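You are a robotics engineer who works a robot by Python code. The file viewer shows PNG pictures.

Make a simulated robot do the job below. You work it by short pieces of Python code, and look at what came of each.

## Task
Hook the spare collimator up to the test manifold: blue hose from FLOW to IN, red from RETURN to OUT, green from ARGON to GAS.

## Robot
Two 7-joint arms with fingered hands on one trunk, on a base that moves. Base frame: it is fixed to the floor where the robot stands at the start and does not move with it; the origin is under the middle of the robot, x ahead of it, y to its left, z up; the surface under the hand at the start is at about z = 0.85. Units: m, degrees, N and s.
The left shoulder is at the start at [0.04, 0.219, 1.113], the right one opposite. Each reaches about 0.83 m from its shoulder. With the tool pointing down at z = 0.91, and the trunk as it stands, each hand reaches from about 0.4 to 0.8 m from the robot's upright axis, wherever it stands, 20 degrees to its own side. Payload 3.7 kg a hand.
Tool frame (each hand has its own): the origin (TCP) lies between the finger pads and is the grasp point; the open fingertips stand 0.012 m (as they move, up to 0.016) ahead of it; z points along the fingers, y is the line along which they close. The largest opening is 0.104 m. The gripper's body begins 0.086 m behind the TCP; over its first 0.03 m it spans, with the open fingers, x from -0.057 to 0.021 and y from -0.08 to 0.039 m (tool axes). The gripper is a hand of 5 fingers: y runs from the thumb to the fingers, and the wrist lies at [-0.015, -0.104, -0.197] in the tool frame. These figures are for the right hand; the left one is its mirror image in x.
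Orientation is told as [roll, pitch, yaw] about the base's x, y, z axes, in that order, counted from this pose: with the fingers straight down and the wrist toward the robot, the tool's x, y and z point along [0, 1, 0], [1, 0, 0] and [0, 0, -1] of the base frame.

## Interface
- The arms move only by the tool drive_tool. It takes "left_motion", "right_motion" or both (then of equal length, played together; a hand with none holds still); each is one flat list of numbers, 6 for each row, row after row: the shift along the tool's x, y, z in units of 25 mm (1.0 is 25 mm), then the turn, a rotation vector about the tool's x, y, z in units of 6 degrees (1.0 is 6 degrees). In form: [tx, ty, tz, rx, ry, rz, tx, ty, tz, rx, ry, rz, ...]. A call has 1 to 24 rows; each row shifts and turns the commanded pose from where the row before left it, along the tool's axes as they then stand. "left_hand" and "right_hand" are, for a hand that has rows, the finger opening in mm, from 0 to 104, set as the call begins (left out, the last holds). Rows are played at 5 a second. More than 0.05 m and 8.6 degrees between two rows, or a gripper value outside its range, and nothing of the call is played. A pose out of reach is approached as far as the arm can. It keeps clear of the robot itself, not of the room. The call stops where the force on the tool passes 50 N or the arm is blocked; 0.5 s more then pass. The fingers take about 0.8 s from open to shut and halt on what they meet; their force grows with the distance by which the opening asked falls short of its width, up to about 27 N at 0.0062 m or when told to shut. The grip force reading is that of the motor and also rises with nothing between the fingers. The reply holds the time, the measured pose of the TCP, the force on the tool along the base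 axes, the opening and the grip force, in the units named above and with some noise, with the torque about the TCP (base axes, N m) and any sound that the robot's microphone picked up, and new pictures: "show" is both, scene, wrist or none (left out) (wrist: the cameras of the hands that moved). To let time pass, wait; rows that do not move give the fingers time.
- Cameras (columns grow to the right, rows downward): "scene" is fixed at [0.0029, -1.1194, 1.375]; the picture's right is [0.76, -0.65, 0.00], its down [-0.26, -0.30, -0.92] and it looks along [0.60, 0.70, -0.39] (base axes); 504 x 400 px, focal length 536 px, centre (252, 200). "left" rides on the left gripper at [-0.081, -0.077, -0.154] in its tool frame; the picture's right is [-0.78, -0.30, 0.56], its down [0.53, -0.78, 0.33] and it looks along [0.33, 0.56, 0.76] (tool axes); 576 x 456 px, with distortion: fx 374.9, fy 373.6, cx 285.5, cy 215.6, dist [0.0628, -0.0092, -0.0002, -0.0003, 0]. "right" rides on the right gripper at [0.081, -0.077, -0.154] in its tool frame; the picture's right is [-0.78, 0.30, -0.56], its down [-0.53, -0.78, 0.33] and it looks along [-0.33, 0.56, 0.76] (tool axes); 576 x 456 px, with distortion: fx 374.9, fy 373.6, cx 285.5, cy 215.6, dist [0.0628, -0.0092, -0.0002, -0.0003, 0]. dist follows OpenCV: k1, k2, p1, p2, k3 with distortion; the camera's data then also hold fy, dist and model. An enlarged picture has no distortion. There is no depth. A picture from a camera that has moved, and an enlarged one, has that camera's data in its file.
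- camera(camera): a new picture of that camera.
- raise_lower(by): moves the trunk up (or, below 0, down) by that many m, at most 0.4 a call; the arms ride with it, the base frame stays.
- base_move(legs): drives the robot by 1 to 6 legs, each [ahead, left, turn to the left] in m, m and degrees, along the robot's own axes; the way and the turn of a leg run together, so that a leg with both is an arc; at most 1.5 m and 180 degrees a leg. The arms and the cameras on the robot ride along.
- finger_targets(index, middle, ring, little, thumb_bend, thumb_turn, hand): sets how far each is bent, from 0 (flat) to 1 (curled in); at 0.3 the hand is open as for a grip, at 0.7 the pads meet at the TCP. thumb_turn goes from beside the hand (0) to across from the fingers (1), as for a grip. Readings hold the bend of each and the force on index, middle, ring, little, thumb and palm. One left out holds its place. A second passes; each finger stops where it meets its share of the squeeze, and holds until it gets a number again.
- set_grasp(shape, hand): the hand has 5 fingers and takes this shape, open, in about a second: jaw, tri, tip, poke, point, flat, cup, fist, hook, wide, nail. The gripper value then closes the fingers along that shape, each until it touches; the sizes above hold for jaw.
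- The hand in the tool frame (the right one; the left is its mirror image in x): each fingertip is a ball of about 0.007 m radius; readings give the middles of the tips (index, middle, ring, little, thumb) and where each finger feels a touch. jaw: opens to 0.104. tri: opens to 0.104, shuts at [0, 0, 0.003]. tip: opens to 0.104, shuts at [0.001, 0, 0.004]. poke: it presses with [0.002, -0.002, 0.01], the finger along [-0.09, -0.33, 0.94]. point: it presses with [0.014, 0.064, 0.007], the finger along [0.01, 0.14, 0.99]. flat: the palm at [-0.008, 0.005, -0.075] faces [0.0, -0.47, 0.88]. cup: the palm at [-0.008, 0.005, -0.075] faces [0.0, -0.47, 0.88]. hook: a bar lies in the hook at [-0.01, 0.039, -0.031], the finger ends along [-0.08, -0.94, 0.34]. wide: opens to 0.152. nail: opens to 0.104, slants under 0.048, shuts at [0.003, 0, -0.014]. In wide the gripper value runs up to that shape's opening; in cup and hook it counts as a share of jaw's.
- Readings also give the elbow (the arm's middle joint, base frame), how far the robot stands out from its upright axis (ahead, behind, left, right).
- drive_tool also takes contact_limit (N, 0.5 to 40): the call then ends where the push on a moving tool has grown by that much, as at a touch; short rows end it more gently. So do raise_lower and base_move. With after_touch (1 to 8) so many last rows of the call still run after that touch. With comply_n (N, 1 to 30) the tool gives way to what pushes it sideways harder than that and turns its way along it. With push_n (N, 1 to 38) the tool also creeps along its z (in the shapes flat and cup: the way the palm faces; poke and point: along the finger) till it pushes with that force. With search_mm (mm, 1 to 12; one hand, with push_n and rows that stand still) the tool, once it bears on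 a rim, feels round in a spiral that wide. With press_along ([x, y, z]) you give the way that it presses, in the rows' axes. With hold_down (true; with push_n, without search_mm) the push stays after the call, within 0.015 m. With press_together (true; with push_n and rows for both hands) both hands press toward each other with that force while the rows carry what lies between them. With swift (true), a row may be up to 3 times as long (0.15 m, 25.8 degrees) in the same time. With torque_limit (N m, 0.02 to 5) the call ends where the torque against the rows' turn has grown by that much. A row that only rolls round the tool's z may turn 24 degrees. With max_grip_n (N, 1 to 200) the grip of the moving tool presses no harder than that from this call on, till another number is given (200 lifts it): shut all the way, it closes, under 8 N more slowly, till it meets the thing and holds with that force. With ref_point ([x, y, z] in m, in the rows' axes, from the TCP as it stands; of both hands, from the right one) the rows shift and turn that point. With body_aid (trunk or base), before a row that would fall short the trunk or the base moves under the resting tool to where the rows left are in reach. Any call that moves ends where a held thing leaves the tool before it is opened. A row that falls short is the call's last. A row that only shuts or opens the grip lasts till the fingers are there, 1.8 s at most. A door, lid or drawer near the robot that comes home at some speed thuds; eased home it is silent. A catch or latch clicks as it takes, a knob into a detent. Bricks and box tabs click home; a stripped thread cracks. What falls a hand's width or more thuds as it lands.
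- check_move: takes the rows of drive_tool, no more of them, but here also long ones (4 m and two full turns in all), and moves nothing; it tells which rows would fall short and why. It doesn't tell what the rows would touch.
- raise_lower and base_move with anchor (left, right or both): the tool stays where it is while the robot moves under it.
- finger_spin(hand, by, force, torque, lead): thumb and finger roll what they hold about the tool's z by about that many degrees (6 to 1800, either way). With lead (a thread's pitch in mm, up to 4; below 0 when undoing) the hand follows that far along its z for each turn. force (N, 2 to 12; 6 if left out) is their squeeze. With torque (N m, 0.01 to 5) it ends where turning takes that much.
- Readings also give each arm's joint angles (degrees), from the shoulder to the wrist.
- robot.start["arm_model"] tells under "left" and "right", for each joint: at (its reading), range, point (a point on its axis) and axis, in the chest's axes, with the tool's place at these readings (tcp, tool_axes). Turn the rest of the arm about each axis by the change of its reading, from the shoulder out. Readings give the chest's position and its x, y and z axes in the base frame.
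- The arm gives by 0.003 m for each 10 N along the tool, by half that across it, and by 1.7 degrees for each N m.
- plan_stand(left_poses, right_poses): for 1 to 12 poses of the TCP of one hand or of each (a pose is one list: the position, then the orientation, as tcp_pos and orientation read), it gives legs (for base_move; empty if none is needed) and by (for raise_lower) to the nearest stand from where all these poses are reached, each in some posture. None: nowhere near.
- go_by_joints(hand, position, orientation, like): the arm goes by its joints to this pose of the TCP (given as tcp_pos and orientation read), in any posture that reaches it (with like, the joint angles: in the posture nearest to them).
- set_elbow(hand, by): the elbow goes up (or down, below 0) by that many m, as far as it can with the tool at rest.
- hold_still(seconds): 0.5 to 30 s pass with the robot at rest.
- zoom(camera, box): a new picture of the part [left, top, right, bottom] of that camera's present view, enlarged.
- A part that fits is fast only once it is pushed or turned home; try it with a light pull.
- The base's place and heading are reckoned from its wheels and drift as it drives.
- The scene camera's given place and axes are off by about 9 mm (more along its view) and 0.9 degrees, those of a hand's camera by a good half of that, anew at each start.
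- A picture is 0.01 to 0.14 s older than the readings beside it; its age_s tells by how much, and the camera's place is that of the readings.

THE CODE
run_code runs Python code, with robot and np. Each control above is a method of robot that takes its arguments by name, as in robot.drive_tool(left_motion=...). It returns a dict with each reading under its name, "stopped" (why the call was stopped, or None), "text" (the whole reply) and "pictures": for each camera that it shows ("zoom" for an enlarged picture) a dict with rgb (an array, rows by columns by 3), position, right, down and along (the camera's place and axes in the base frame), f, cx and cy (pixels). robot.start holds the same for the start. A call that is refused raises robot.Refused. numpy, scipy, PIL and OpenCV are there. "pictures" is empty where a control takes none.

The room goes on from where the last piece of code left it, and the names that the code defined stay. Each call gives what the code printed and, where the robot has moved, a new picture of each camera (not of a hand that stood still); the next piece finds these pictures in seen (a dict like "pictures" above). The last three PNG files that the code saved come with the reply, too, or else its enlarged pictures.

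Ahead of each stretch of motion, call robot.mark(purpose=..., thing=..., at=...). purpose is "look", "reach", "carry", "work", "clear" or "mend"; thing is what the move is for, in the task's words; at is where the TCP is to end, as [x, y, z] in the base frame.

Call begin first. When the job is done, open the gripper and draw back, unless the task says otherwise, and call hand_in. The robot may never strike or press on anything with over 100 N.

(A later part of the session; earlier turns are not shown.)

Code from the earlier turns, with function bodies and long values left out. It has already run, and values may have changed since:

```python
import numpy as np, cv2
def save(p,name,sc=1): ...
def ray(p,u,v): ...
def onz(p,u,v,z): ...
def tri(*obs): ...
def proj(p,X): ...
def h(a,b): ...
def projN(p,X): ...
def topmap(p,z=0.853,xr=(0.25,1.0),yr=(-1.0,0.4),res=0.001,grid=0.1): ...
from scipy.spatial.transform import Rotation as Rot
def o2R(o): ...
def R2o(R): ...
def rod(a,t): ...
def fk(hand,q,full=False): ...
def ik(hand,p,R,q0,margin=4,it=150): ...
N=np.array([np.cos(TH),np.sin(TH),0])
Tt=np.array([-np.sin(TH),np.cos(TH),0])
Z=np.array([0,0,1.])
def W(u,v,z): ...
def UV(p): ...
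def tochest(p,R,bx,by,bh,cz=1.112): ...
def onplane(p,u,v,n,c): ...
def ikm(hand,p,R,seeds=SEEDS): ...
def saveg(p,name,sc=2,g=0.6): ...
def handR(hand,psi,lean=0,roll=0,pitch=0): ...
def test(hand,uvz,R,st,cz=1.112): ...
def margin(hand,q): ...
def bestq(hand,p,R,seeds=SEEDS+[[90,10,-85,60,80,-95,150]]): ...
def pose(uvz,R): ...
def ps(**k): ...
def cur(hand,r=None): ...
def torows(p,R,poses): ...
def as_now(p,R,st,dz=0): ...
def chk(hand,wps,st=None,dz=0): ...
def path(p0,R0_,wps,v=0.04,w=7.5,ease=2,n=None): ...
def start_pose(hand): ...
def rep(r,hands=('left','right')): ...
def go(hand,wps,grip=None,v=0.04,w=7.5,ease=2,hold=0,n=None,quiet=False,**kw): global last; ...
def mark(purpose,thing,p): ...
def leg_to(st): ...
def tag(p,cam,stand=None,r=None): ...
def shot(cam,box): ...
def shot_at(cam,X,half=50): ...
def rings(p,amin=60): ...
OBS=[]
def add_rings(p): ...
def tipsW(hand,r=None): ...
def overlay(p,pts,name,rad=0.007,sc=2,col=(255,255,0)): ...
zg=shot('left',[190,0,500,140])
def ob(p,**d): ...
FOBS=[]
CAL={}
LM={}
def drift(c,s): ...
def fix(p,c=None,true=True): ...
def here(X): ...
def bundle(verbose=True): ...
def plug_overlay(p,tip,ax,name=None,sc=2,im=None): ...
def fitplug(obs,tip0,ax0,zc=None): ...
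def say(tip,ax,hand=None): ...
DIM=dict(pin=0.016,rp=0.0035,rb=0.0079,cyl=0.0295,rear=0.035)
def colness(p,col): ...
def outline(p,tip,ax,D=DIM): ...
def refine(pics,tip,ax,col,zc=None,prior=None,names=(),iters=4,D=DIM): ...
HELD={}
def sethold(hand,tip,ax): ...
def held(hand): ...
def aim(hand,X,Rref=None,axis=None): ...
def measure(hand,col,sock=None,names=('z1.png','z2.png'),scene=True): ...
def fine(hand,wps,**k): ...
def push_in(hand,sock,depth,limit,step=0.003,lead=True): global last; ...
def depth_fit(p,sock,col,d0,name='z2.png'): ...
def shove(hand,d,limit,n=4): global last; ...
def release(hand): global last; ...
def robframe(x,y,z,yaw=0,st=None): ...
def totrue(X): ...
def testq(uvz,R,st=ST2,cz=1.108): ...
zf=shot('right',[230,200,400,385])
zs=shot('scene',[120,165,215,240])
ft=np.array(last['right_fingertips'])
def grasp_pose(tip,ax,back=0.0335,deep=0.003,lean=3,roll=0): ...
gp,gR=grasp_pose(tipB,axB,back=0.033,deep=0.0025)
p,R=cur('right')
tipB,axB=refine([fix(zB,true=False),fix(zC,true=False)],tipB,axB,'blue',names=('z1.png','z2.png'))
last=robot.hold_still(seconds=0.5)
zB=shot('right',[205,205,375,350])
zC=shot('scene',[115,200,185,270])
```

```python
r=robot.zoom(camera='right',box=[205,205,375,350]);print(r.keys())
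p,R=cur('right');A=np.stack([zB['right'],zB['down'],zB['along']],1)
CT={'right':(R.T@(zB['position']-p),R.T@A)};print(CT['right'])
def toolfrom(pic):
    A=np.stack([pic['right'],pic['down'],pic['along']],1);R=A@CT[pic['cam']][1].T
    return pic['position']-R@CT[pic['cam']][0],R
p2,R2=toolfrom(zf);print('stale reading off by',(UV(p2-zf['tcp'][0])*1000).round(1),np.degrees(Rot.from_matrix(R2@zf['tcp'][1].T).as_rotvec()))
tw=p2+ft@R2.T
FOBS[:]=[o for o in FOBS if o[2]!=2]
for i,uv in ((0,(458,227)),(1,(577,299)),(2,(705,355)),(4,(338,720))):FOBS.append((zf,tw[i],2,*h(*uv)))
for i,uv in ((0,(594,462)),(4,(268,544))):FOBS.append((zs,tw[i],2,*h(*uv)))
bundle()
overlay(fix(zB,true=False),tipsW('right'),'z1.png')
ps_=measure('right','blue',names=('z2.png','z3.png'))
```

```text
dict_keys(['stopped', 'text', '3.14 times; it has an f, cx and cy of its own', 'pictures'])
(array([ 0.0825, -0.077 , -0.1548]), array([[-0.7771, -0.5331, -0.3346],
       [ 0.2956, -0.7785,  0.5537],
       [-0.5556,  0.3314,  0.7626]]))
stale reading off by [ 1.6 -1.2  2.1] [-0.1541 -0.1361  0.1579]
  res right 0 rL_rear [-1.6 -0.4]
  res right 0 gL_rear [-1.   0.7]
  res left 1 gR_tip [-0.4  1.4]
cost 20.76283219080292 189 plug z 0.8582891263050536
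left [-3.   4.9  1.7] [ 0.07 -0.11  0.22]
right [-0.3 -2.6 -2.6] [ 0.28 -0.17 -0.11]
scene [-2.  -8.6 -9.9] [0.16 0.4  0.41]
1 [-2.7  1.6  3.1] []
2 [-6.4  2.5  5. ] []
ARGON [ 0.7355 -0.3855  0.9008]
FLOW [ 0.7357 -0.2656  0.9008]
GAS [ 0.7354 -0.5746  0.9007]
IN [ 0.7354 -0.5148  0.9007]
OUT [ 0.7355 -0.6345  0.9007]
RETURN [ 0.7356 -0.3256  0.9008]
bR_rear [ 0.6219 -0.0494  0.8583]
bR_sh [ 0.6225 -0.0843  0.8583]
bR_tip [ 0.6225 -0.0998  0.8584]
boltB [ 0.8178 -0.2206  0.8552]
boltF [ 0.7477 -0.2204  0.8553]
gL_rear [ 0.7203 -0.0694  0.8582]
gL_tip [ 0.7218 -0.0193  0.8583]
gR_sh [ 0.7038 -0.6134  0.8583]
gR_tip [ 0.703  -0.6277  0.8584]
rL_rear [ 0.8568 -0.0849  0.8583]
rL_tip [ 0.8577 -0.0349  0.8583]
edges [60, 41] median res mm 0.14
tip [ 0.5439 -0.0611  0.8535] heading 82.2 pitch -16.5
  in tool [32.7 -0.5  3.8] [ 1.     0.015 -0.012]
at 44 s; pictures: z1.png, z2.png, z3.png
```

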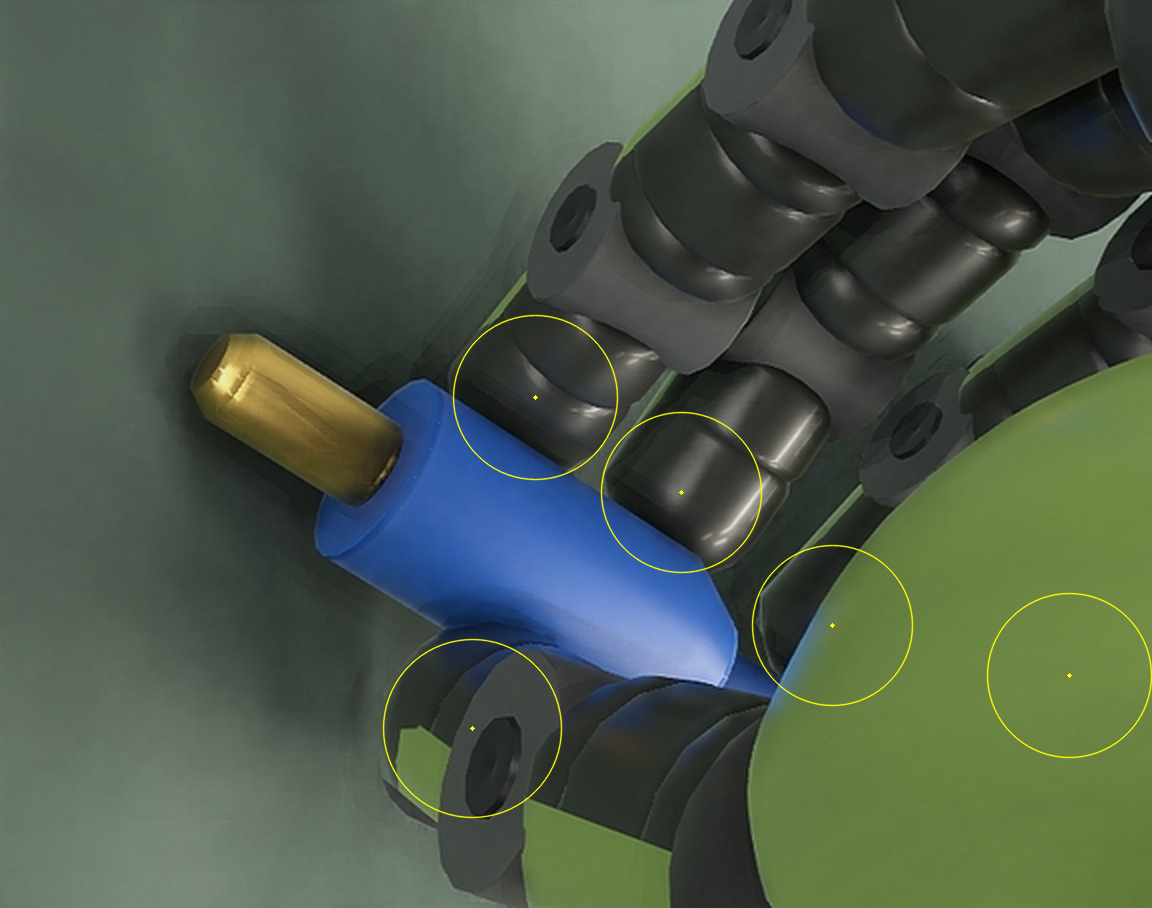

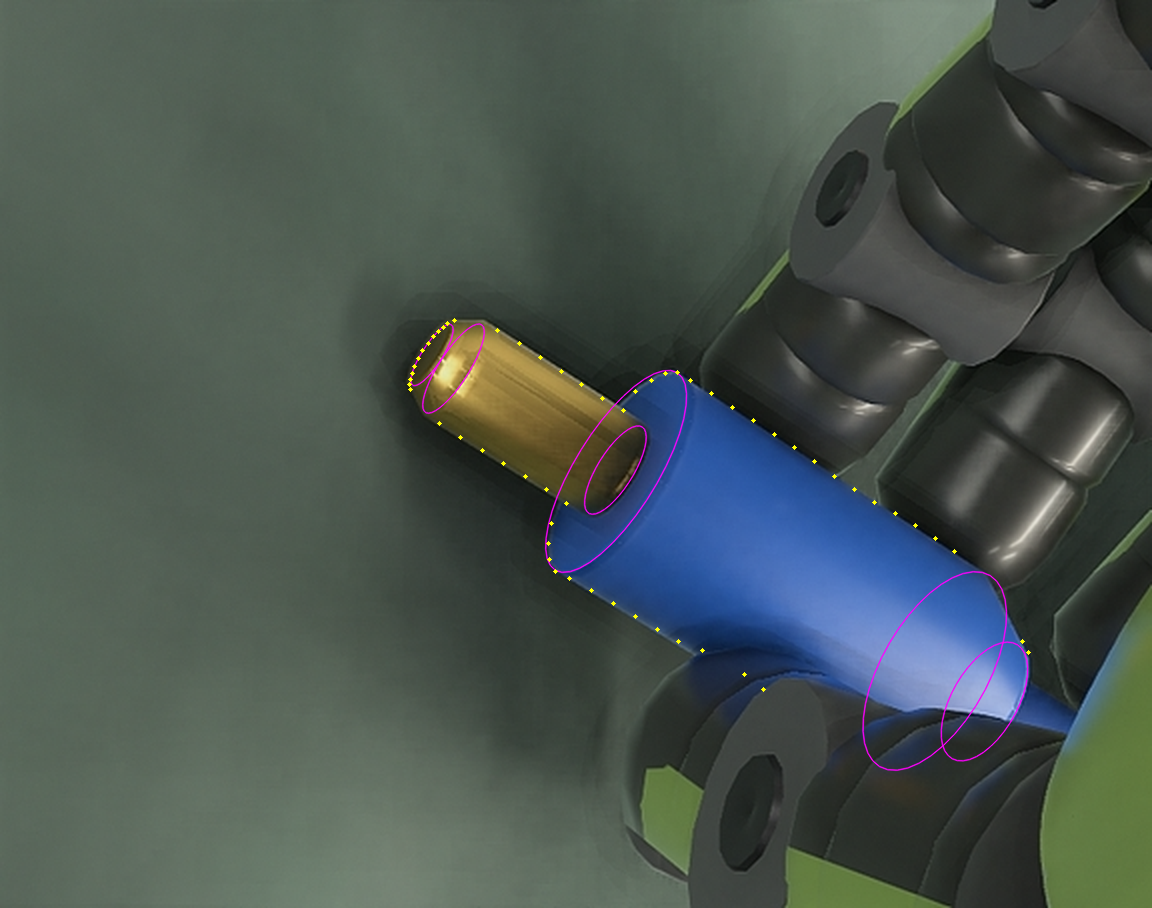

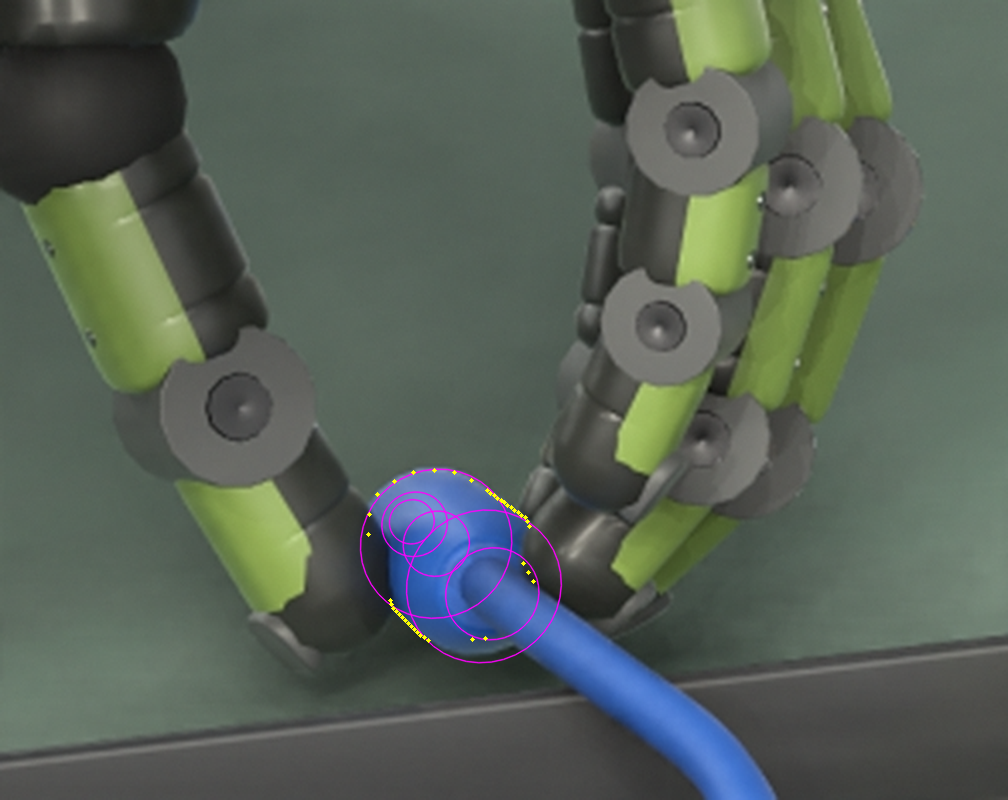

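```python
for i in range(4):
    r=robot.camera(camera='right');q=r['pictures']['right'];print(q['position'],q['along'],r.get('right_tcp_pos'))
print(zB['position'],zB['along'],cur('right')[0])
FL=here(LM['FLOW']);Ri=handR('right',0,3,12)
pre=aim('right',FL-0.065*N+0.002*Z,Ri)
p,R=cur('right')
w=[(p+0.045*Z-0.005*Tt,handR('right',78,3,0,-12)),(W(0.575,-0.19,0.93),handR('right',38,3,6)),pre]
print(chk('right',w+[aim('right',FL+0.022*N,Ri)]))
mark('carry','blue hose plug to FLOW',FL-0.017*N)
go('right',w,v=0.03,w=6.5);print(last['right_fingertips'])
ps_=measure('right','blue','FLOW')
zA=shot_at('right',[FL],55);add_rings(zA);save(zA,'z3.png',2)
```

```text
[ 0.4771 -0.0585  0.99  ] [ 0.3494 -0.6958 -0.6276] None
[ 0.4771 -0.0585  0.99  ] [ 0.3494 -0.6958 -0.6276] None
[ 0.4771 -0.0585  0.99  ] [ 0.3494 -0.6958 -0.6276] None
[ 0.4771 -0.0585  0.99  ] [ 0.3494 -0.6958 -0.6276] None
[ 0.4771 -0.0585  0.99  ] [ 0.3494 -0.6958 -0.6276] [ 0.51   -0.2015  0.8668]
every row is in reach | right fingertips at the last pose, as now bent (base frame): [[0.657, -0.424, 0.898], [0.641, -0.421, 0.899], [0.625, -0.413, 0.903], [0.609, -0.414, 0.915], [0.657, -0.398, 0.905]]
t 47.4 stopped None
right uvz [ 0.6367 -0.267   0.9068] ori [-0.2, 11.8, -101.4] F(uvz) [-0.2  0.5  0.2] grip 0.0088 27.5 
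   q [104.9, 35.6, -107.7, 101.0, 87.9, -101.0, 149.5] elbow [ 0.4603 -0.4469  1.1723] ff [15.1, 9.0, 0.0, 0.0, 24.1, 0.1]
   right_touch [[0.0063, 0.0102, 0.0043], [-0.011, 0.008, 0.0041], None, None, [0.0008, -0.0055, 0.0022]]
   right joints allow a turn about the tool's z of [60.0, -300.0]
   rows 16 err mm [-1.3  0.5  0.1] deg [-0.3 -0.2 -0.3]
[[0.005, 0.0141, 0.0036], [-0.0109, 0.012, 0.004], [-0.0283, 0.0066, -0.0001], [-0.0438, 0.0072, -0.0126], [0.0012, -0.0099, 0.0023]]
edges [58, 2] median res mm 0.08
tip [ 0.6696 -0.2691  0.9089] heading -4.4 pitch 5.1
  in tool [32.8  2.  -2.6] [ 0.992  0.067 -0.108]
  tip - socket (u,v,z mm) [-66.1  -3.5   8. ]
at 47 s; pictures: scene, right, z1.png, z2.png, z3.png
```

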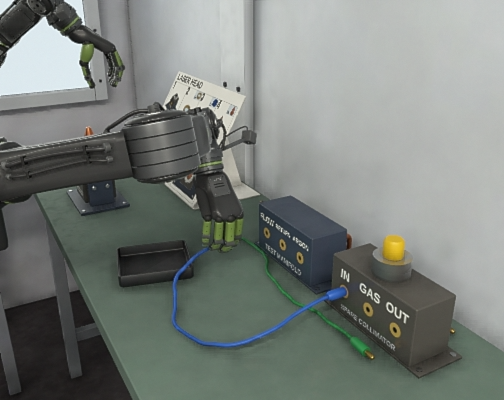

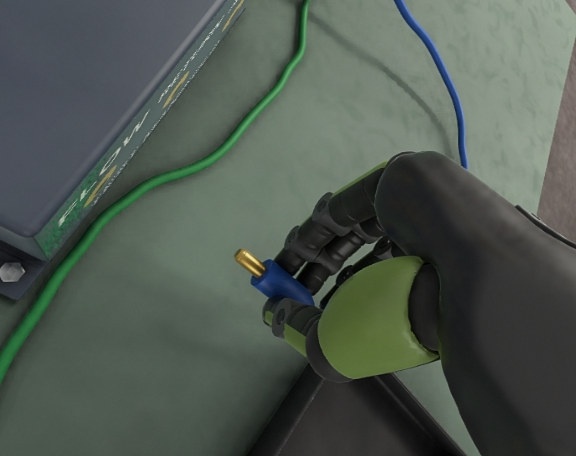

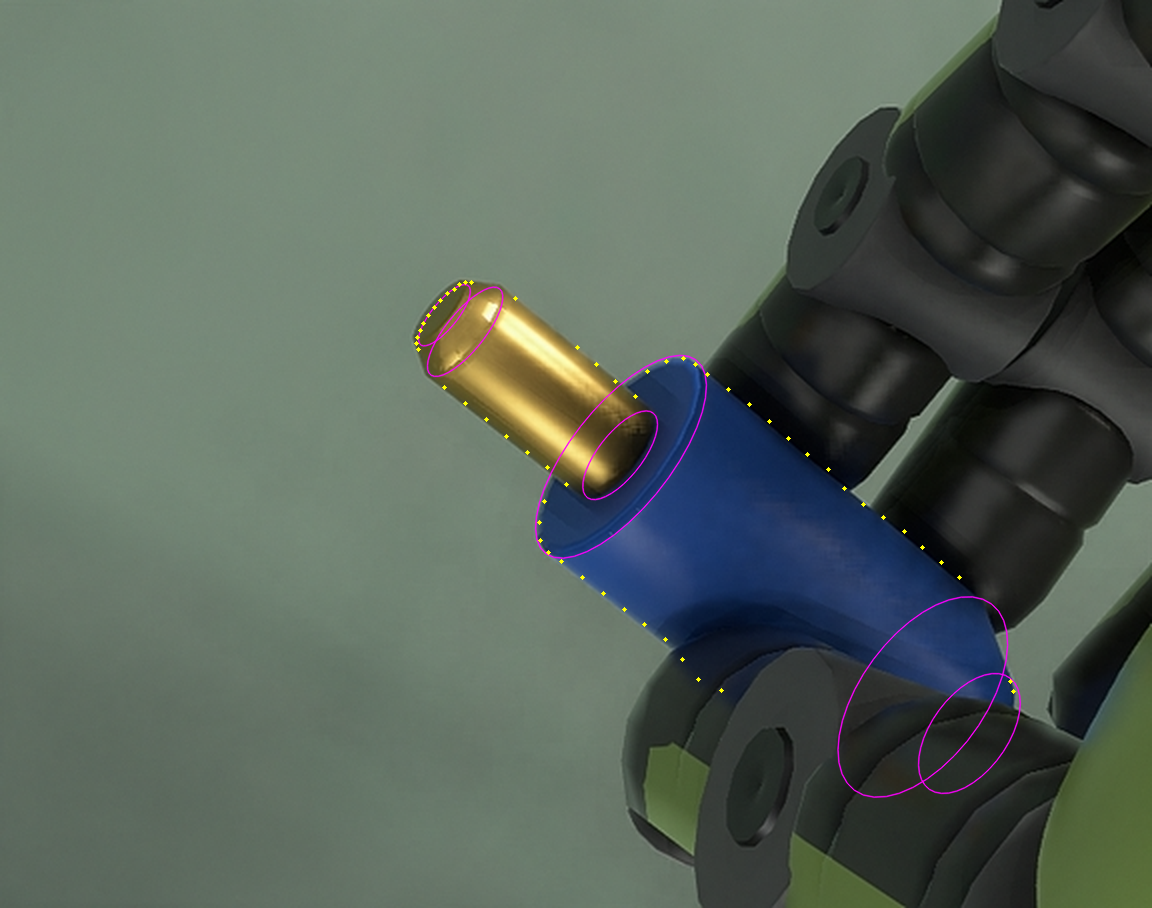

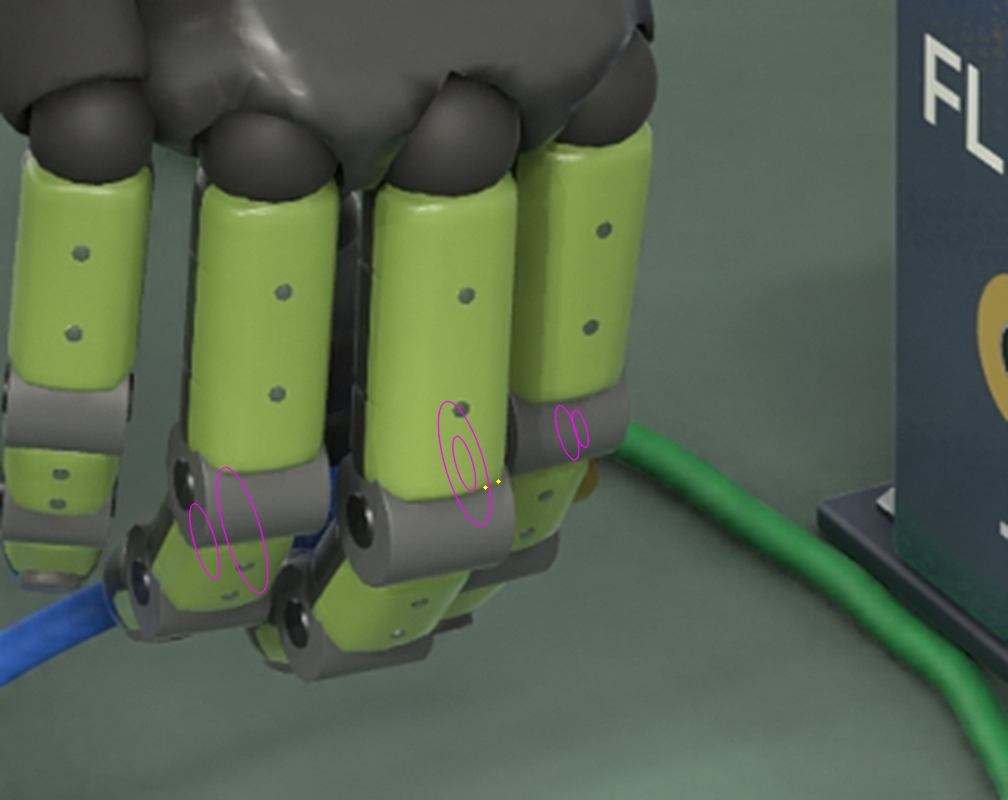

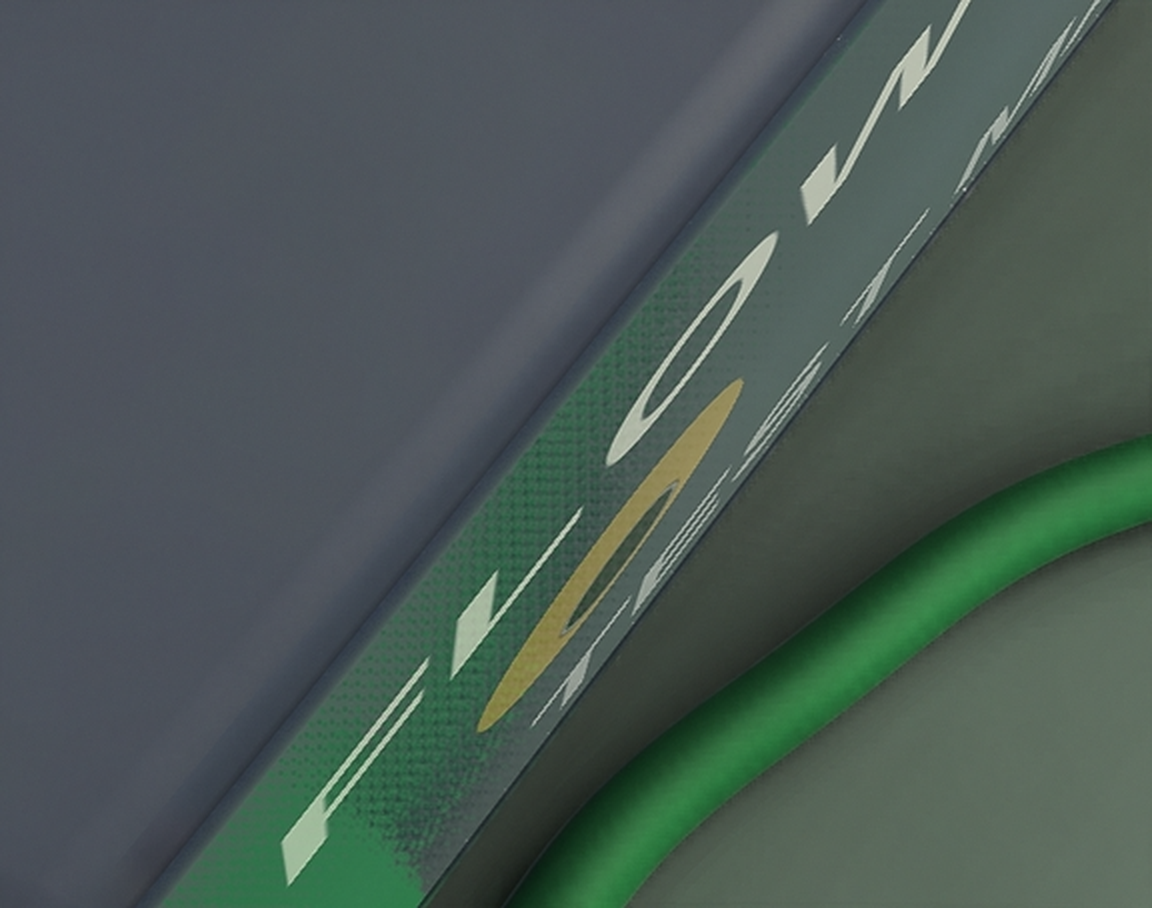

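```python
a,b=ps_
tip,ax=held('right');t2,e=tri((a,*h(444,314)),(b,*h(586,476)));print(UV(t2),e)
best=None
for rb,rp in ((0.0079,0.0035),(0.0081,0.0036),(0.0082,0.0037)):
    D=dict(DIM,rb=rb,rp=rp);t,x=refine([a],t2,ax,'blue',D=D);say(t,x,'right')
zs=shot_at('scene',[FL],20);rs=rings(zs);print(rs)
sk,e=tri((fix(zA,true=False),*h(611,555)),(fix(zs,true=False),*min(rs,key=lambda r:np.hypot(*(np.array(r[:2])-proj(fix(zs,true=False),FL))))[:2]));print('socket',UV(sk),e,UV(FL))
D=dict(DIM,rb=0.0081,rp=0.0036);tip,ax=refine([a,b],t2,ax,'blue',D=D,names=('z1.png','z2.png'));say(tip,ax,'right')
```

```text
[ 0.6685 -0.271   0.9034] [0.0006770796382219093, 0.0006770796382220695]
edges [58] median res mm 0.08
tip [ 0.6693 -0.2694  0.9078] heading -4.4 pitch 4.6
  in tool [32.5  2.5 -1.6] [ 0.993  0.069 -0.1  ]
edges [57] median res mm 0.07
tip [ 0.6678 -0.2709  0.9023] heading -5.5 pitch 1.2
  in tool [31.   5.1  3.4] [ 0.994  0.1   -0.046]
edges [57] median res mm 0.06
tip [ 0.667  -0.2717  0.8995] heading -6.2 pitch -0.7
  in tool [30.2  6.5  6. ] [ 0.993  0.118 -0.015]
[(200.58221435546875, 258.28188069661456, 50.894307454427086, 109.79378255208333)]
socket [ 0.7358 -0.2646  0.9   ] [0.0006024517466960731, 0.0006024517466961339] [ 0.7357 -0.2656  0.9008]
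edges [58, 3] median res mm 0.08
tip [ 0.668  -0.2708  0.9029] heading -5.6 pitch 1.2
  in tool [31.2  4.9  2.8] [ 0.994  0.101 -0.046]
at 47 s; pictures: z1.png, z2.png
```

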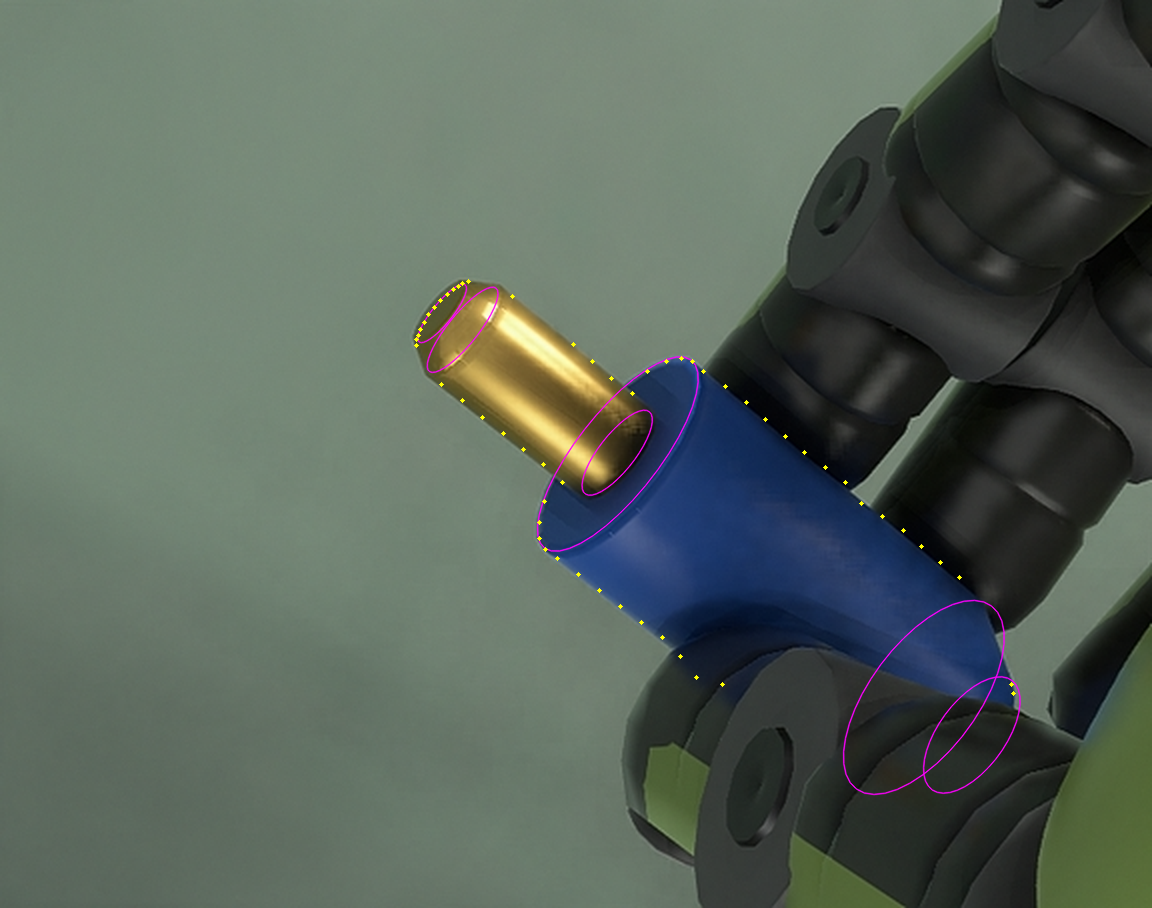

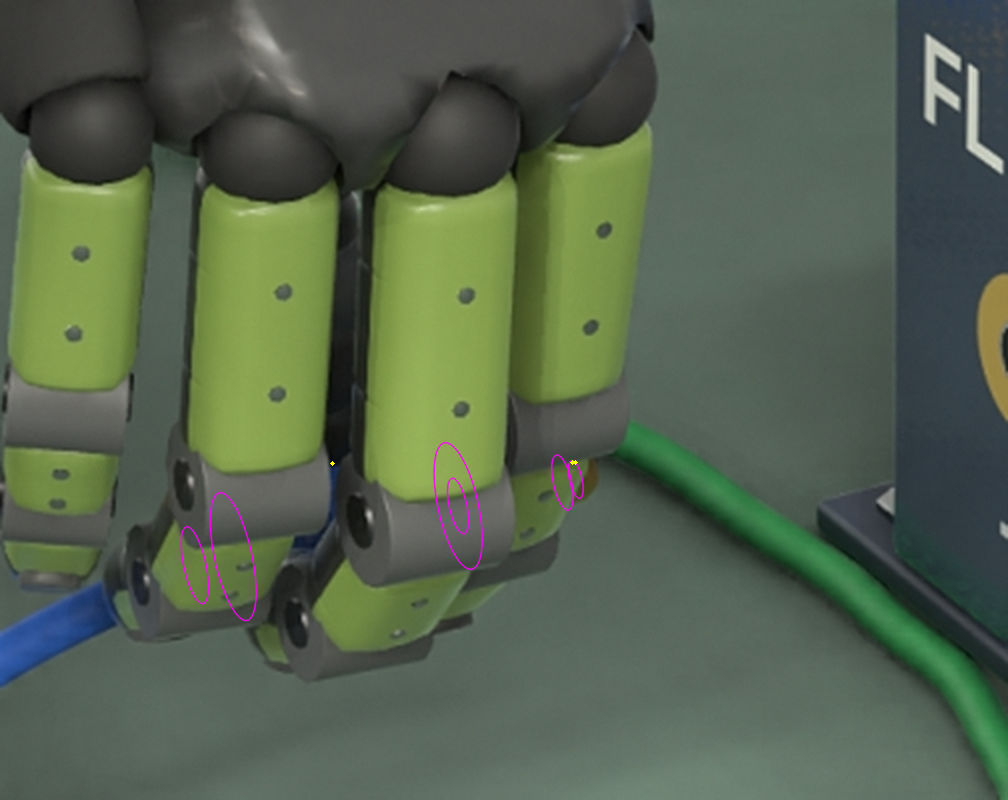

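```python
DIM.update(rb=0.0081,rp=0.0036);sethold('right',tip+0.0004*N,ax)
zfL,zsL=FOBS[0][0],FOBS[3][0];Rd,td=drift(CAL,1);pL,RL=zfL['tcp']
for n,o in dict(DIP=[(fix(zfL),*h(434,30)),(fix(zsL),*h(578,328))],PIP=[(fix(zg),*h(228,722)),(fix(zsL),*h(591,226))]).items():
    X,e=tri(*o);print(n,(RL.T@(Rd.T@(X-td)-pL)*1000).round(1),e)
zE=shot('right',[260,130,420,290]);save(zE,'z1.png',2)
zF=shot('scene',[190,170,270,260]);save(zF,'z2.png',2)
```

```text
DIP [-13.9  34.3  -9.8] [9.669492526337047e-05, 9.669492526323462e-05]
PIP [-16.1  39.5 -34.4] [0.00026699012587598535, 0.0002669901258757506]
at 47 s; pictures: z1.png, z2.png
```

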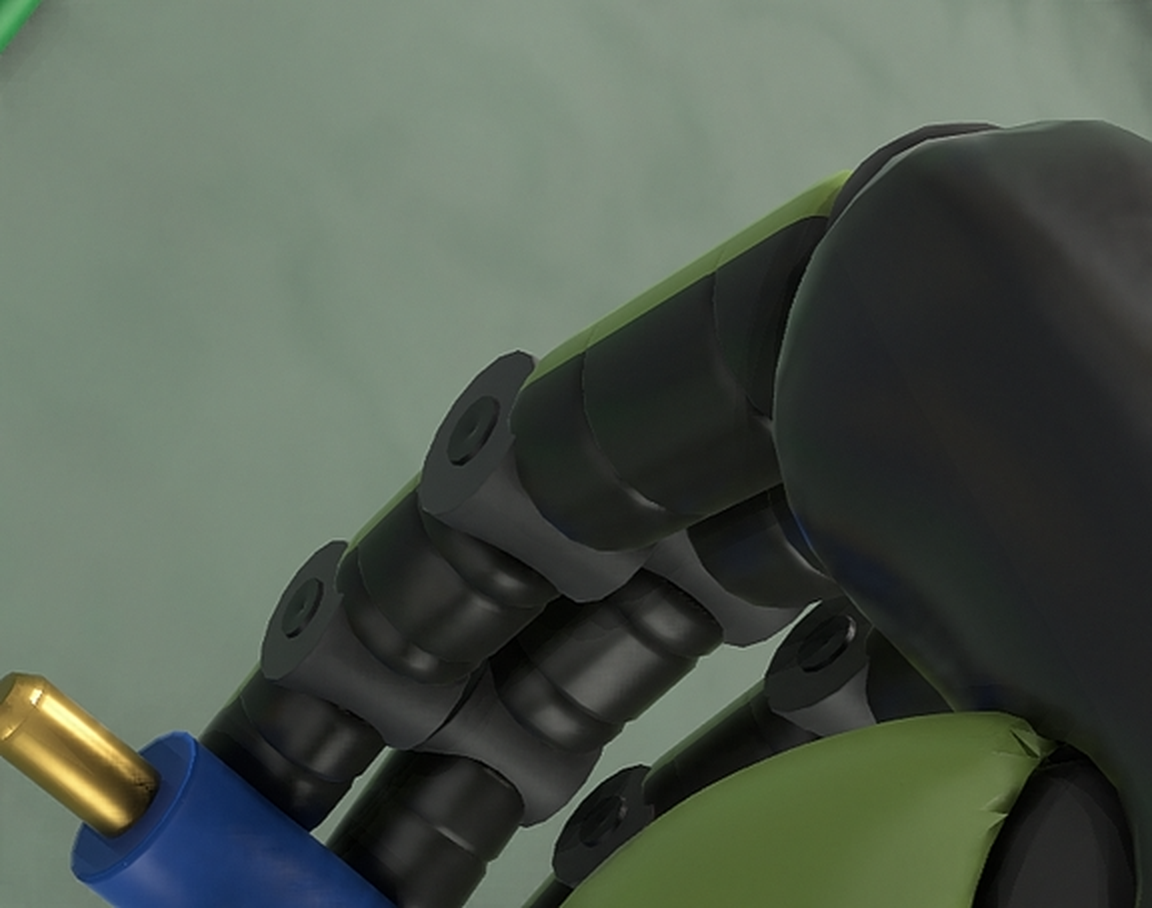

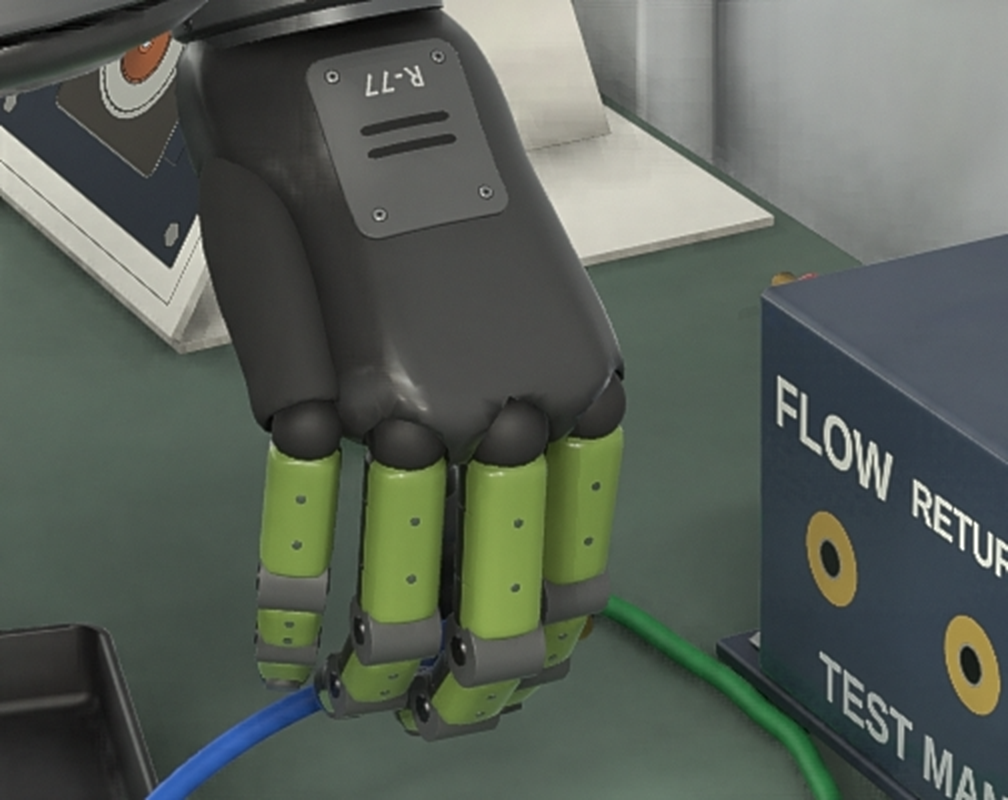

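```python
OBS.append((zA,'FLOW',*h(611,555)))
tg=aim('right',(FL+sk)/2-0.005*N,handR('right',5,3,3))
fine('right',[tg],v=0.018,hold=1)
ps_=measure('right','blue','FLOW')
```

```text
t 49.0 stopped None
right uvz [ 0.701  -0.2643  0.9036] ori [-2.1, 3.4, -96.0] F(uvz) [-0.   0.5 -0.5] grip 0.0088 26.6 
   q [103.0, 24.0, -111.0, 82.8, 82.7, -102.2, 136.2] elbow [ 0.4915 -0.3898  1.1754] ff [15.2, 8.9, 0.0, 0.1, 24.2, 0.0]
   right_touch [[0.0063, 0.0104, 0.0043], [-0.0114, 0.0083, 0.0038], None, None, [0.0015, -0.0059, 0.0021]]
   right joints allow a turn about the tool's z of [70.0, -230.0]
   rows 7 err mm [ 2.  -0.6 -1.2] deg [-0.1 -0.2  0.2]
edges [22, 6] median res mm 0.06
tip [ 0.7308 -0.2652  0.9011] heading 2.4 pitch 4.0
  in tool [29.6  4.1  1.2] [ 0.992  0.058 -0.11 ]
  tip - socket (u,v,z mm) [-4.9  0.4  0.3]
at 49 s; pictures: scene, right, z1.png, z2.png
```

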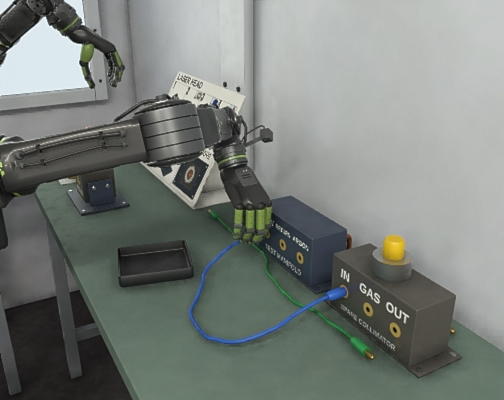

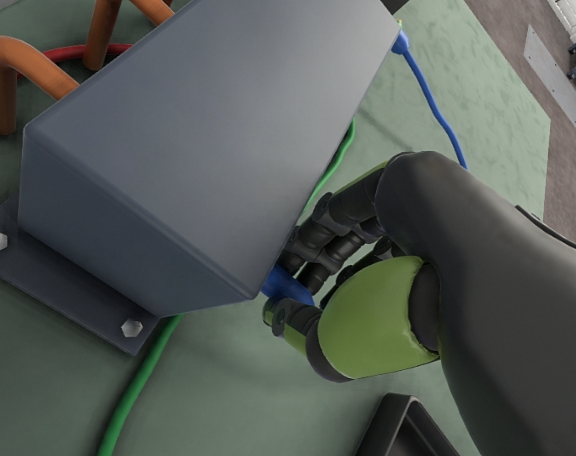

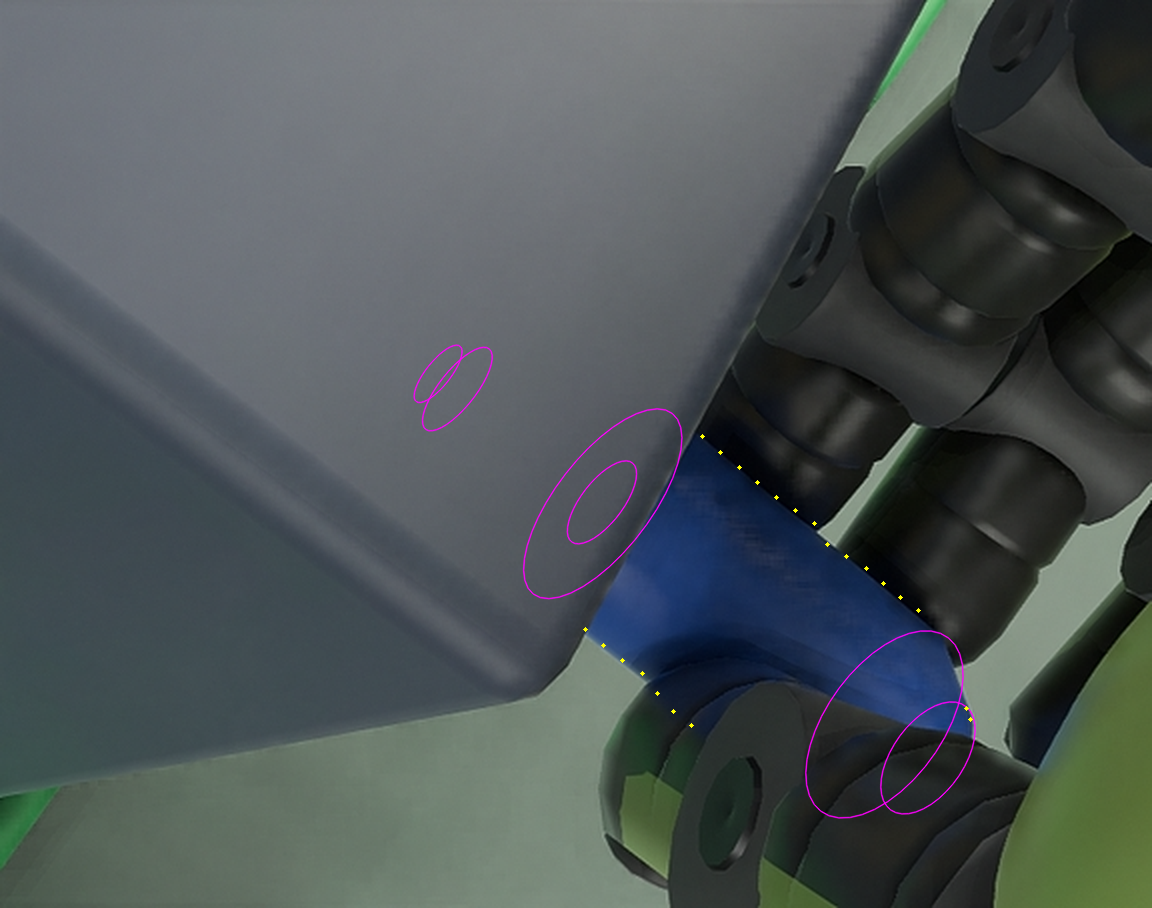

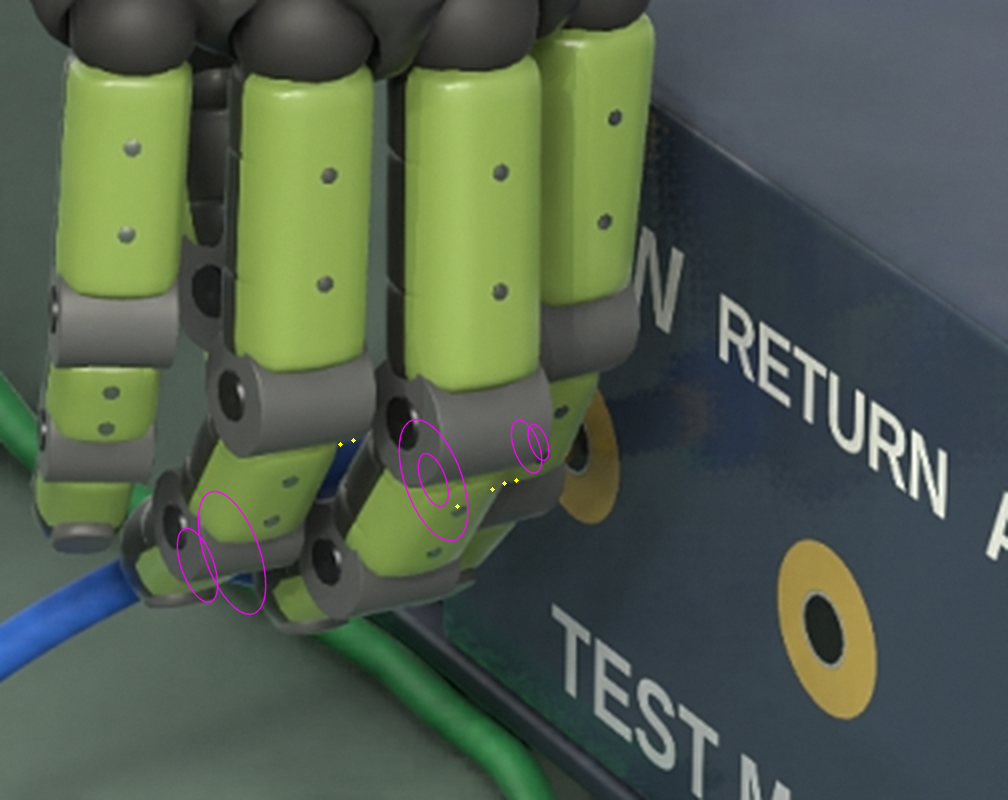

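```python
HELD['right']=(np.array([0.0316,0.0049,0.0028]),np.array([0.994,0.101,-0.046])/np.linalg.norm([0.994,0.101,-0.046]))
bundle(False);FL=here(LM['FLOW']);print(UV(FL),(UV(held('right')[0]-FL)*1000).round(1))
mark('work','blue hose plug, pushed into FLOW',FL-0.019*N)
push_in('right','FLOW',0.009,6,step=0.0025)
zs=shot_at('scene',[FL+0.01*N,FL-0.05*N],18);save(zs,'z2.png',2)
```

```text
[ 0.7356 -0.2647  0.9007] [-2.8 -1.  -1.3]
t 50.7 stopped None
right uvz [ 0.7116 -0.2634  0.9044] ori [-2.5, 3.7, -96.0] F(uvz) [-3.3 -1.3 -1.4] grip 0.0088 27.0 
   q [102.4, 22.2, -110.8, 78.8, 82.6, -102.2, 133.9] elbow [ 0.4944 -0.3818  1.1716] ff [15.6, 9.3, 0.0, 0.0, 23.7, 0.0]
   right_touch [[0.0062, 0.0097, 0.0039], [-0.0107, 0.0083, 0.0042], None, None, [0.0012, -0.0062, 0.0021]]
   right joints allow a turn about the tool's z of [70.0, -220.0]
  tip - socket by the hand (mm) [ 7.8 -0.  -0.7]
at 51 s; pictures: scene, right, z2.png
```

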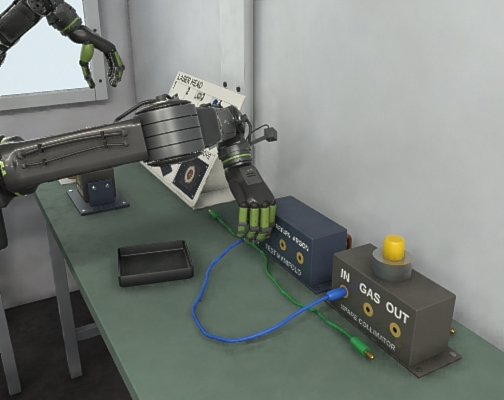

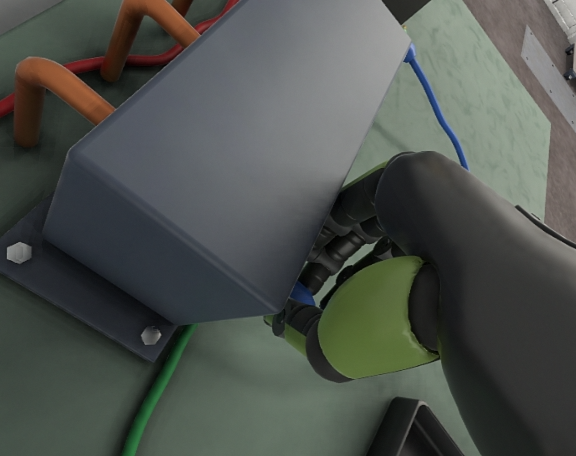

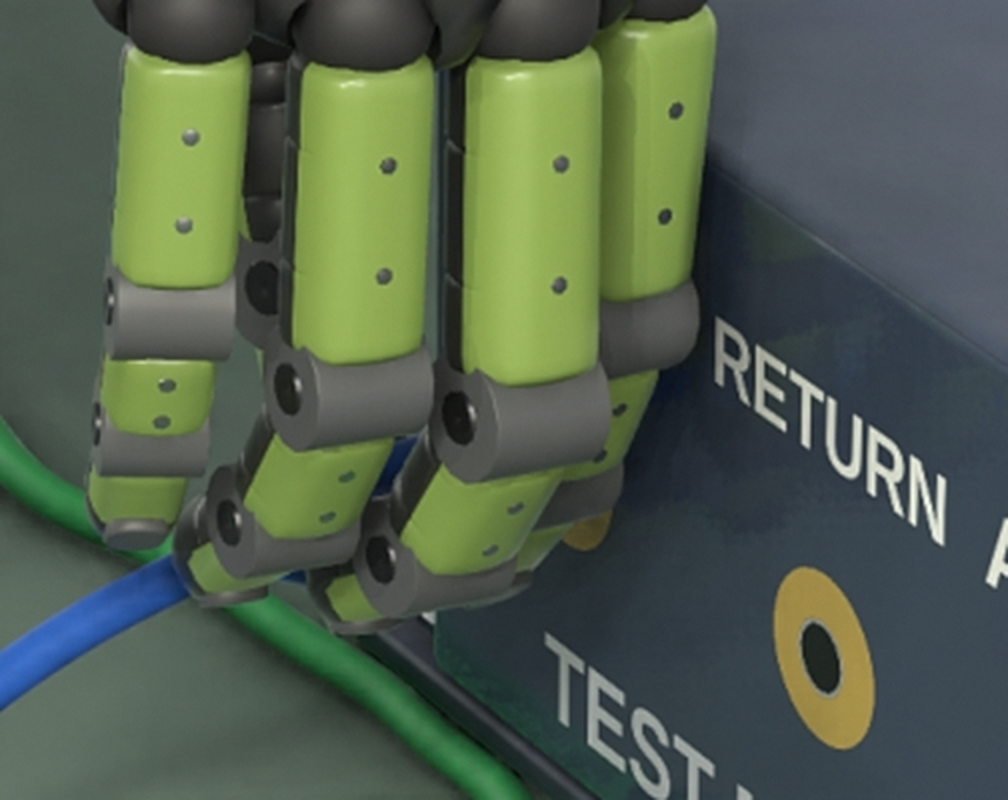

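```python
tipN=FL+0.0078*N
Rn=handR('right',0,4,3);pn=tipN-0.037*N-0.003*Rn[:,2]
last=robot.drive_tool(right_motion=[0]*6,right_hand=23);rep(last,('right',))
fine('right',[(pn,Rn)],n=2,ease=0)
zs=shot_at('scene',[FL+0.01*N,FL-0.05*N],18);plug_overlay(fix(zs,true=False),tipN,N,'z2.png')
zB=shot('right',[235,235,375,350]);plug_overlay(fix(zB,true=False),tipN,N,'z1.png')
```

```text
t 51.9 stopped None
right uvz [ 0.7125 -0.2609  0.905 ] ori [-2.3, 3.6, -96.0] F(uvz) [-0.4  1.3  0.2] grip 0.025 0.0 
   q [102.5, 22.1, -110.7, 78.8, 82.5, -102.1, 134.0] elbow [ 0.4973 -0.3821  1.1718] ff [0.3, 0.0, 0.1, 0.1, 0.0, 0.0]
   left_mean force [0.1, 0.08, 0.04]
   right_mean force [-1.75, -0.19, -0.47]
   right joints allow a turn about the tool's z of [70.0, -220.0]
t 52.7 stopped None
right uvz [ 0.7067 -0.267   0.904 ] ori [4.0, 3.0, -101.7] F(uvz) [ 0.4 -0.2 -0.2] grip 0.0245 0.0 
   q [102.7, 24.5, -110.5, 84.3, 80.7, -102.0, 145.3] elbow [ 0.4931 -0.395   1.1713] ff [0.0, 0.1, 0.0, 0.1, 0.0, 0.0]
   right joints allow a turn about the tool's z of [50.0, -120.0]
   rows 2 err mm [ 0.5 -2.2  0.4] deg [0.  0.  0.3]
at 53 s; pictures: scene, right, z2.png, z1.png
```

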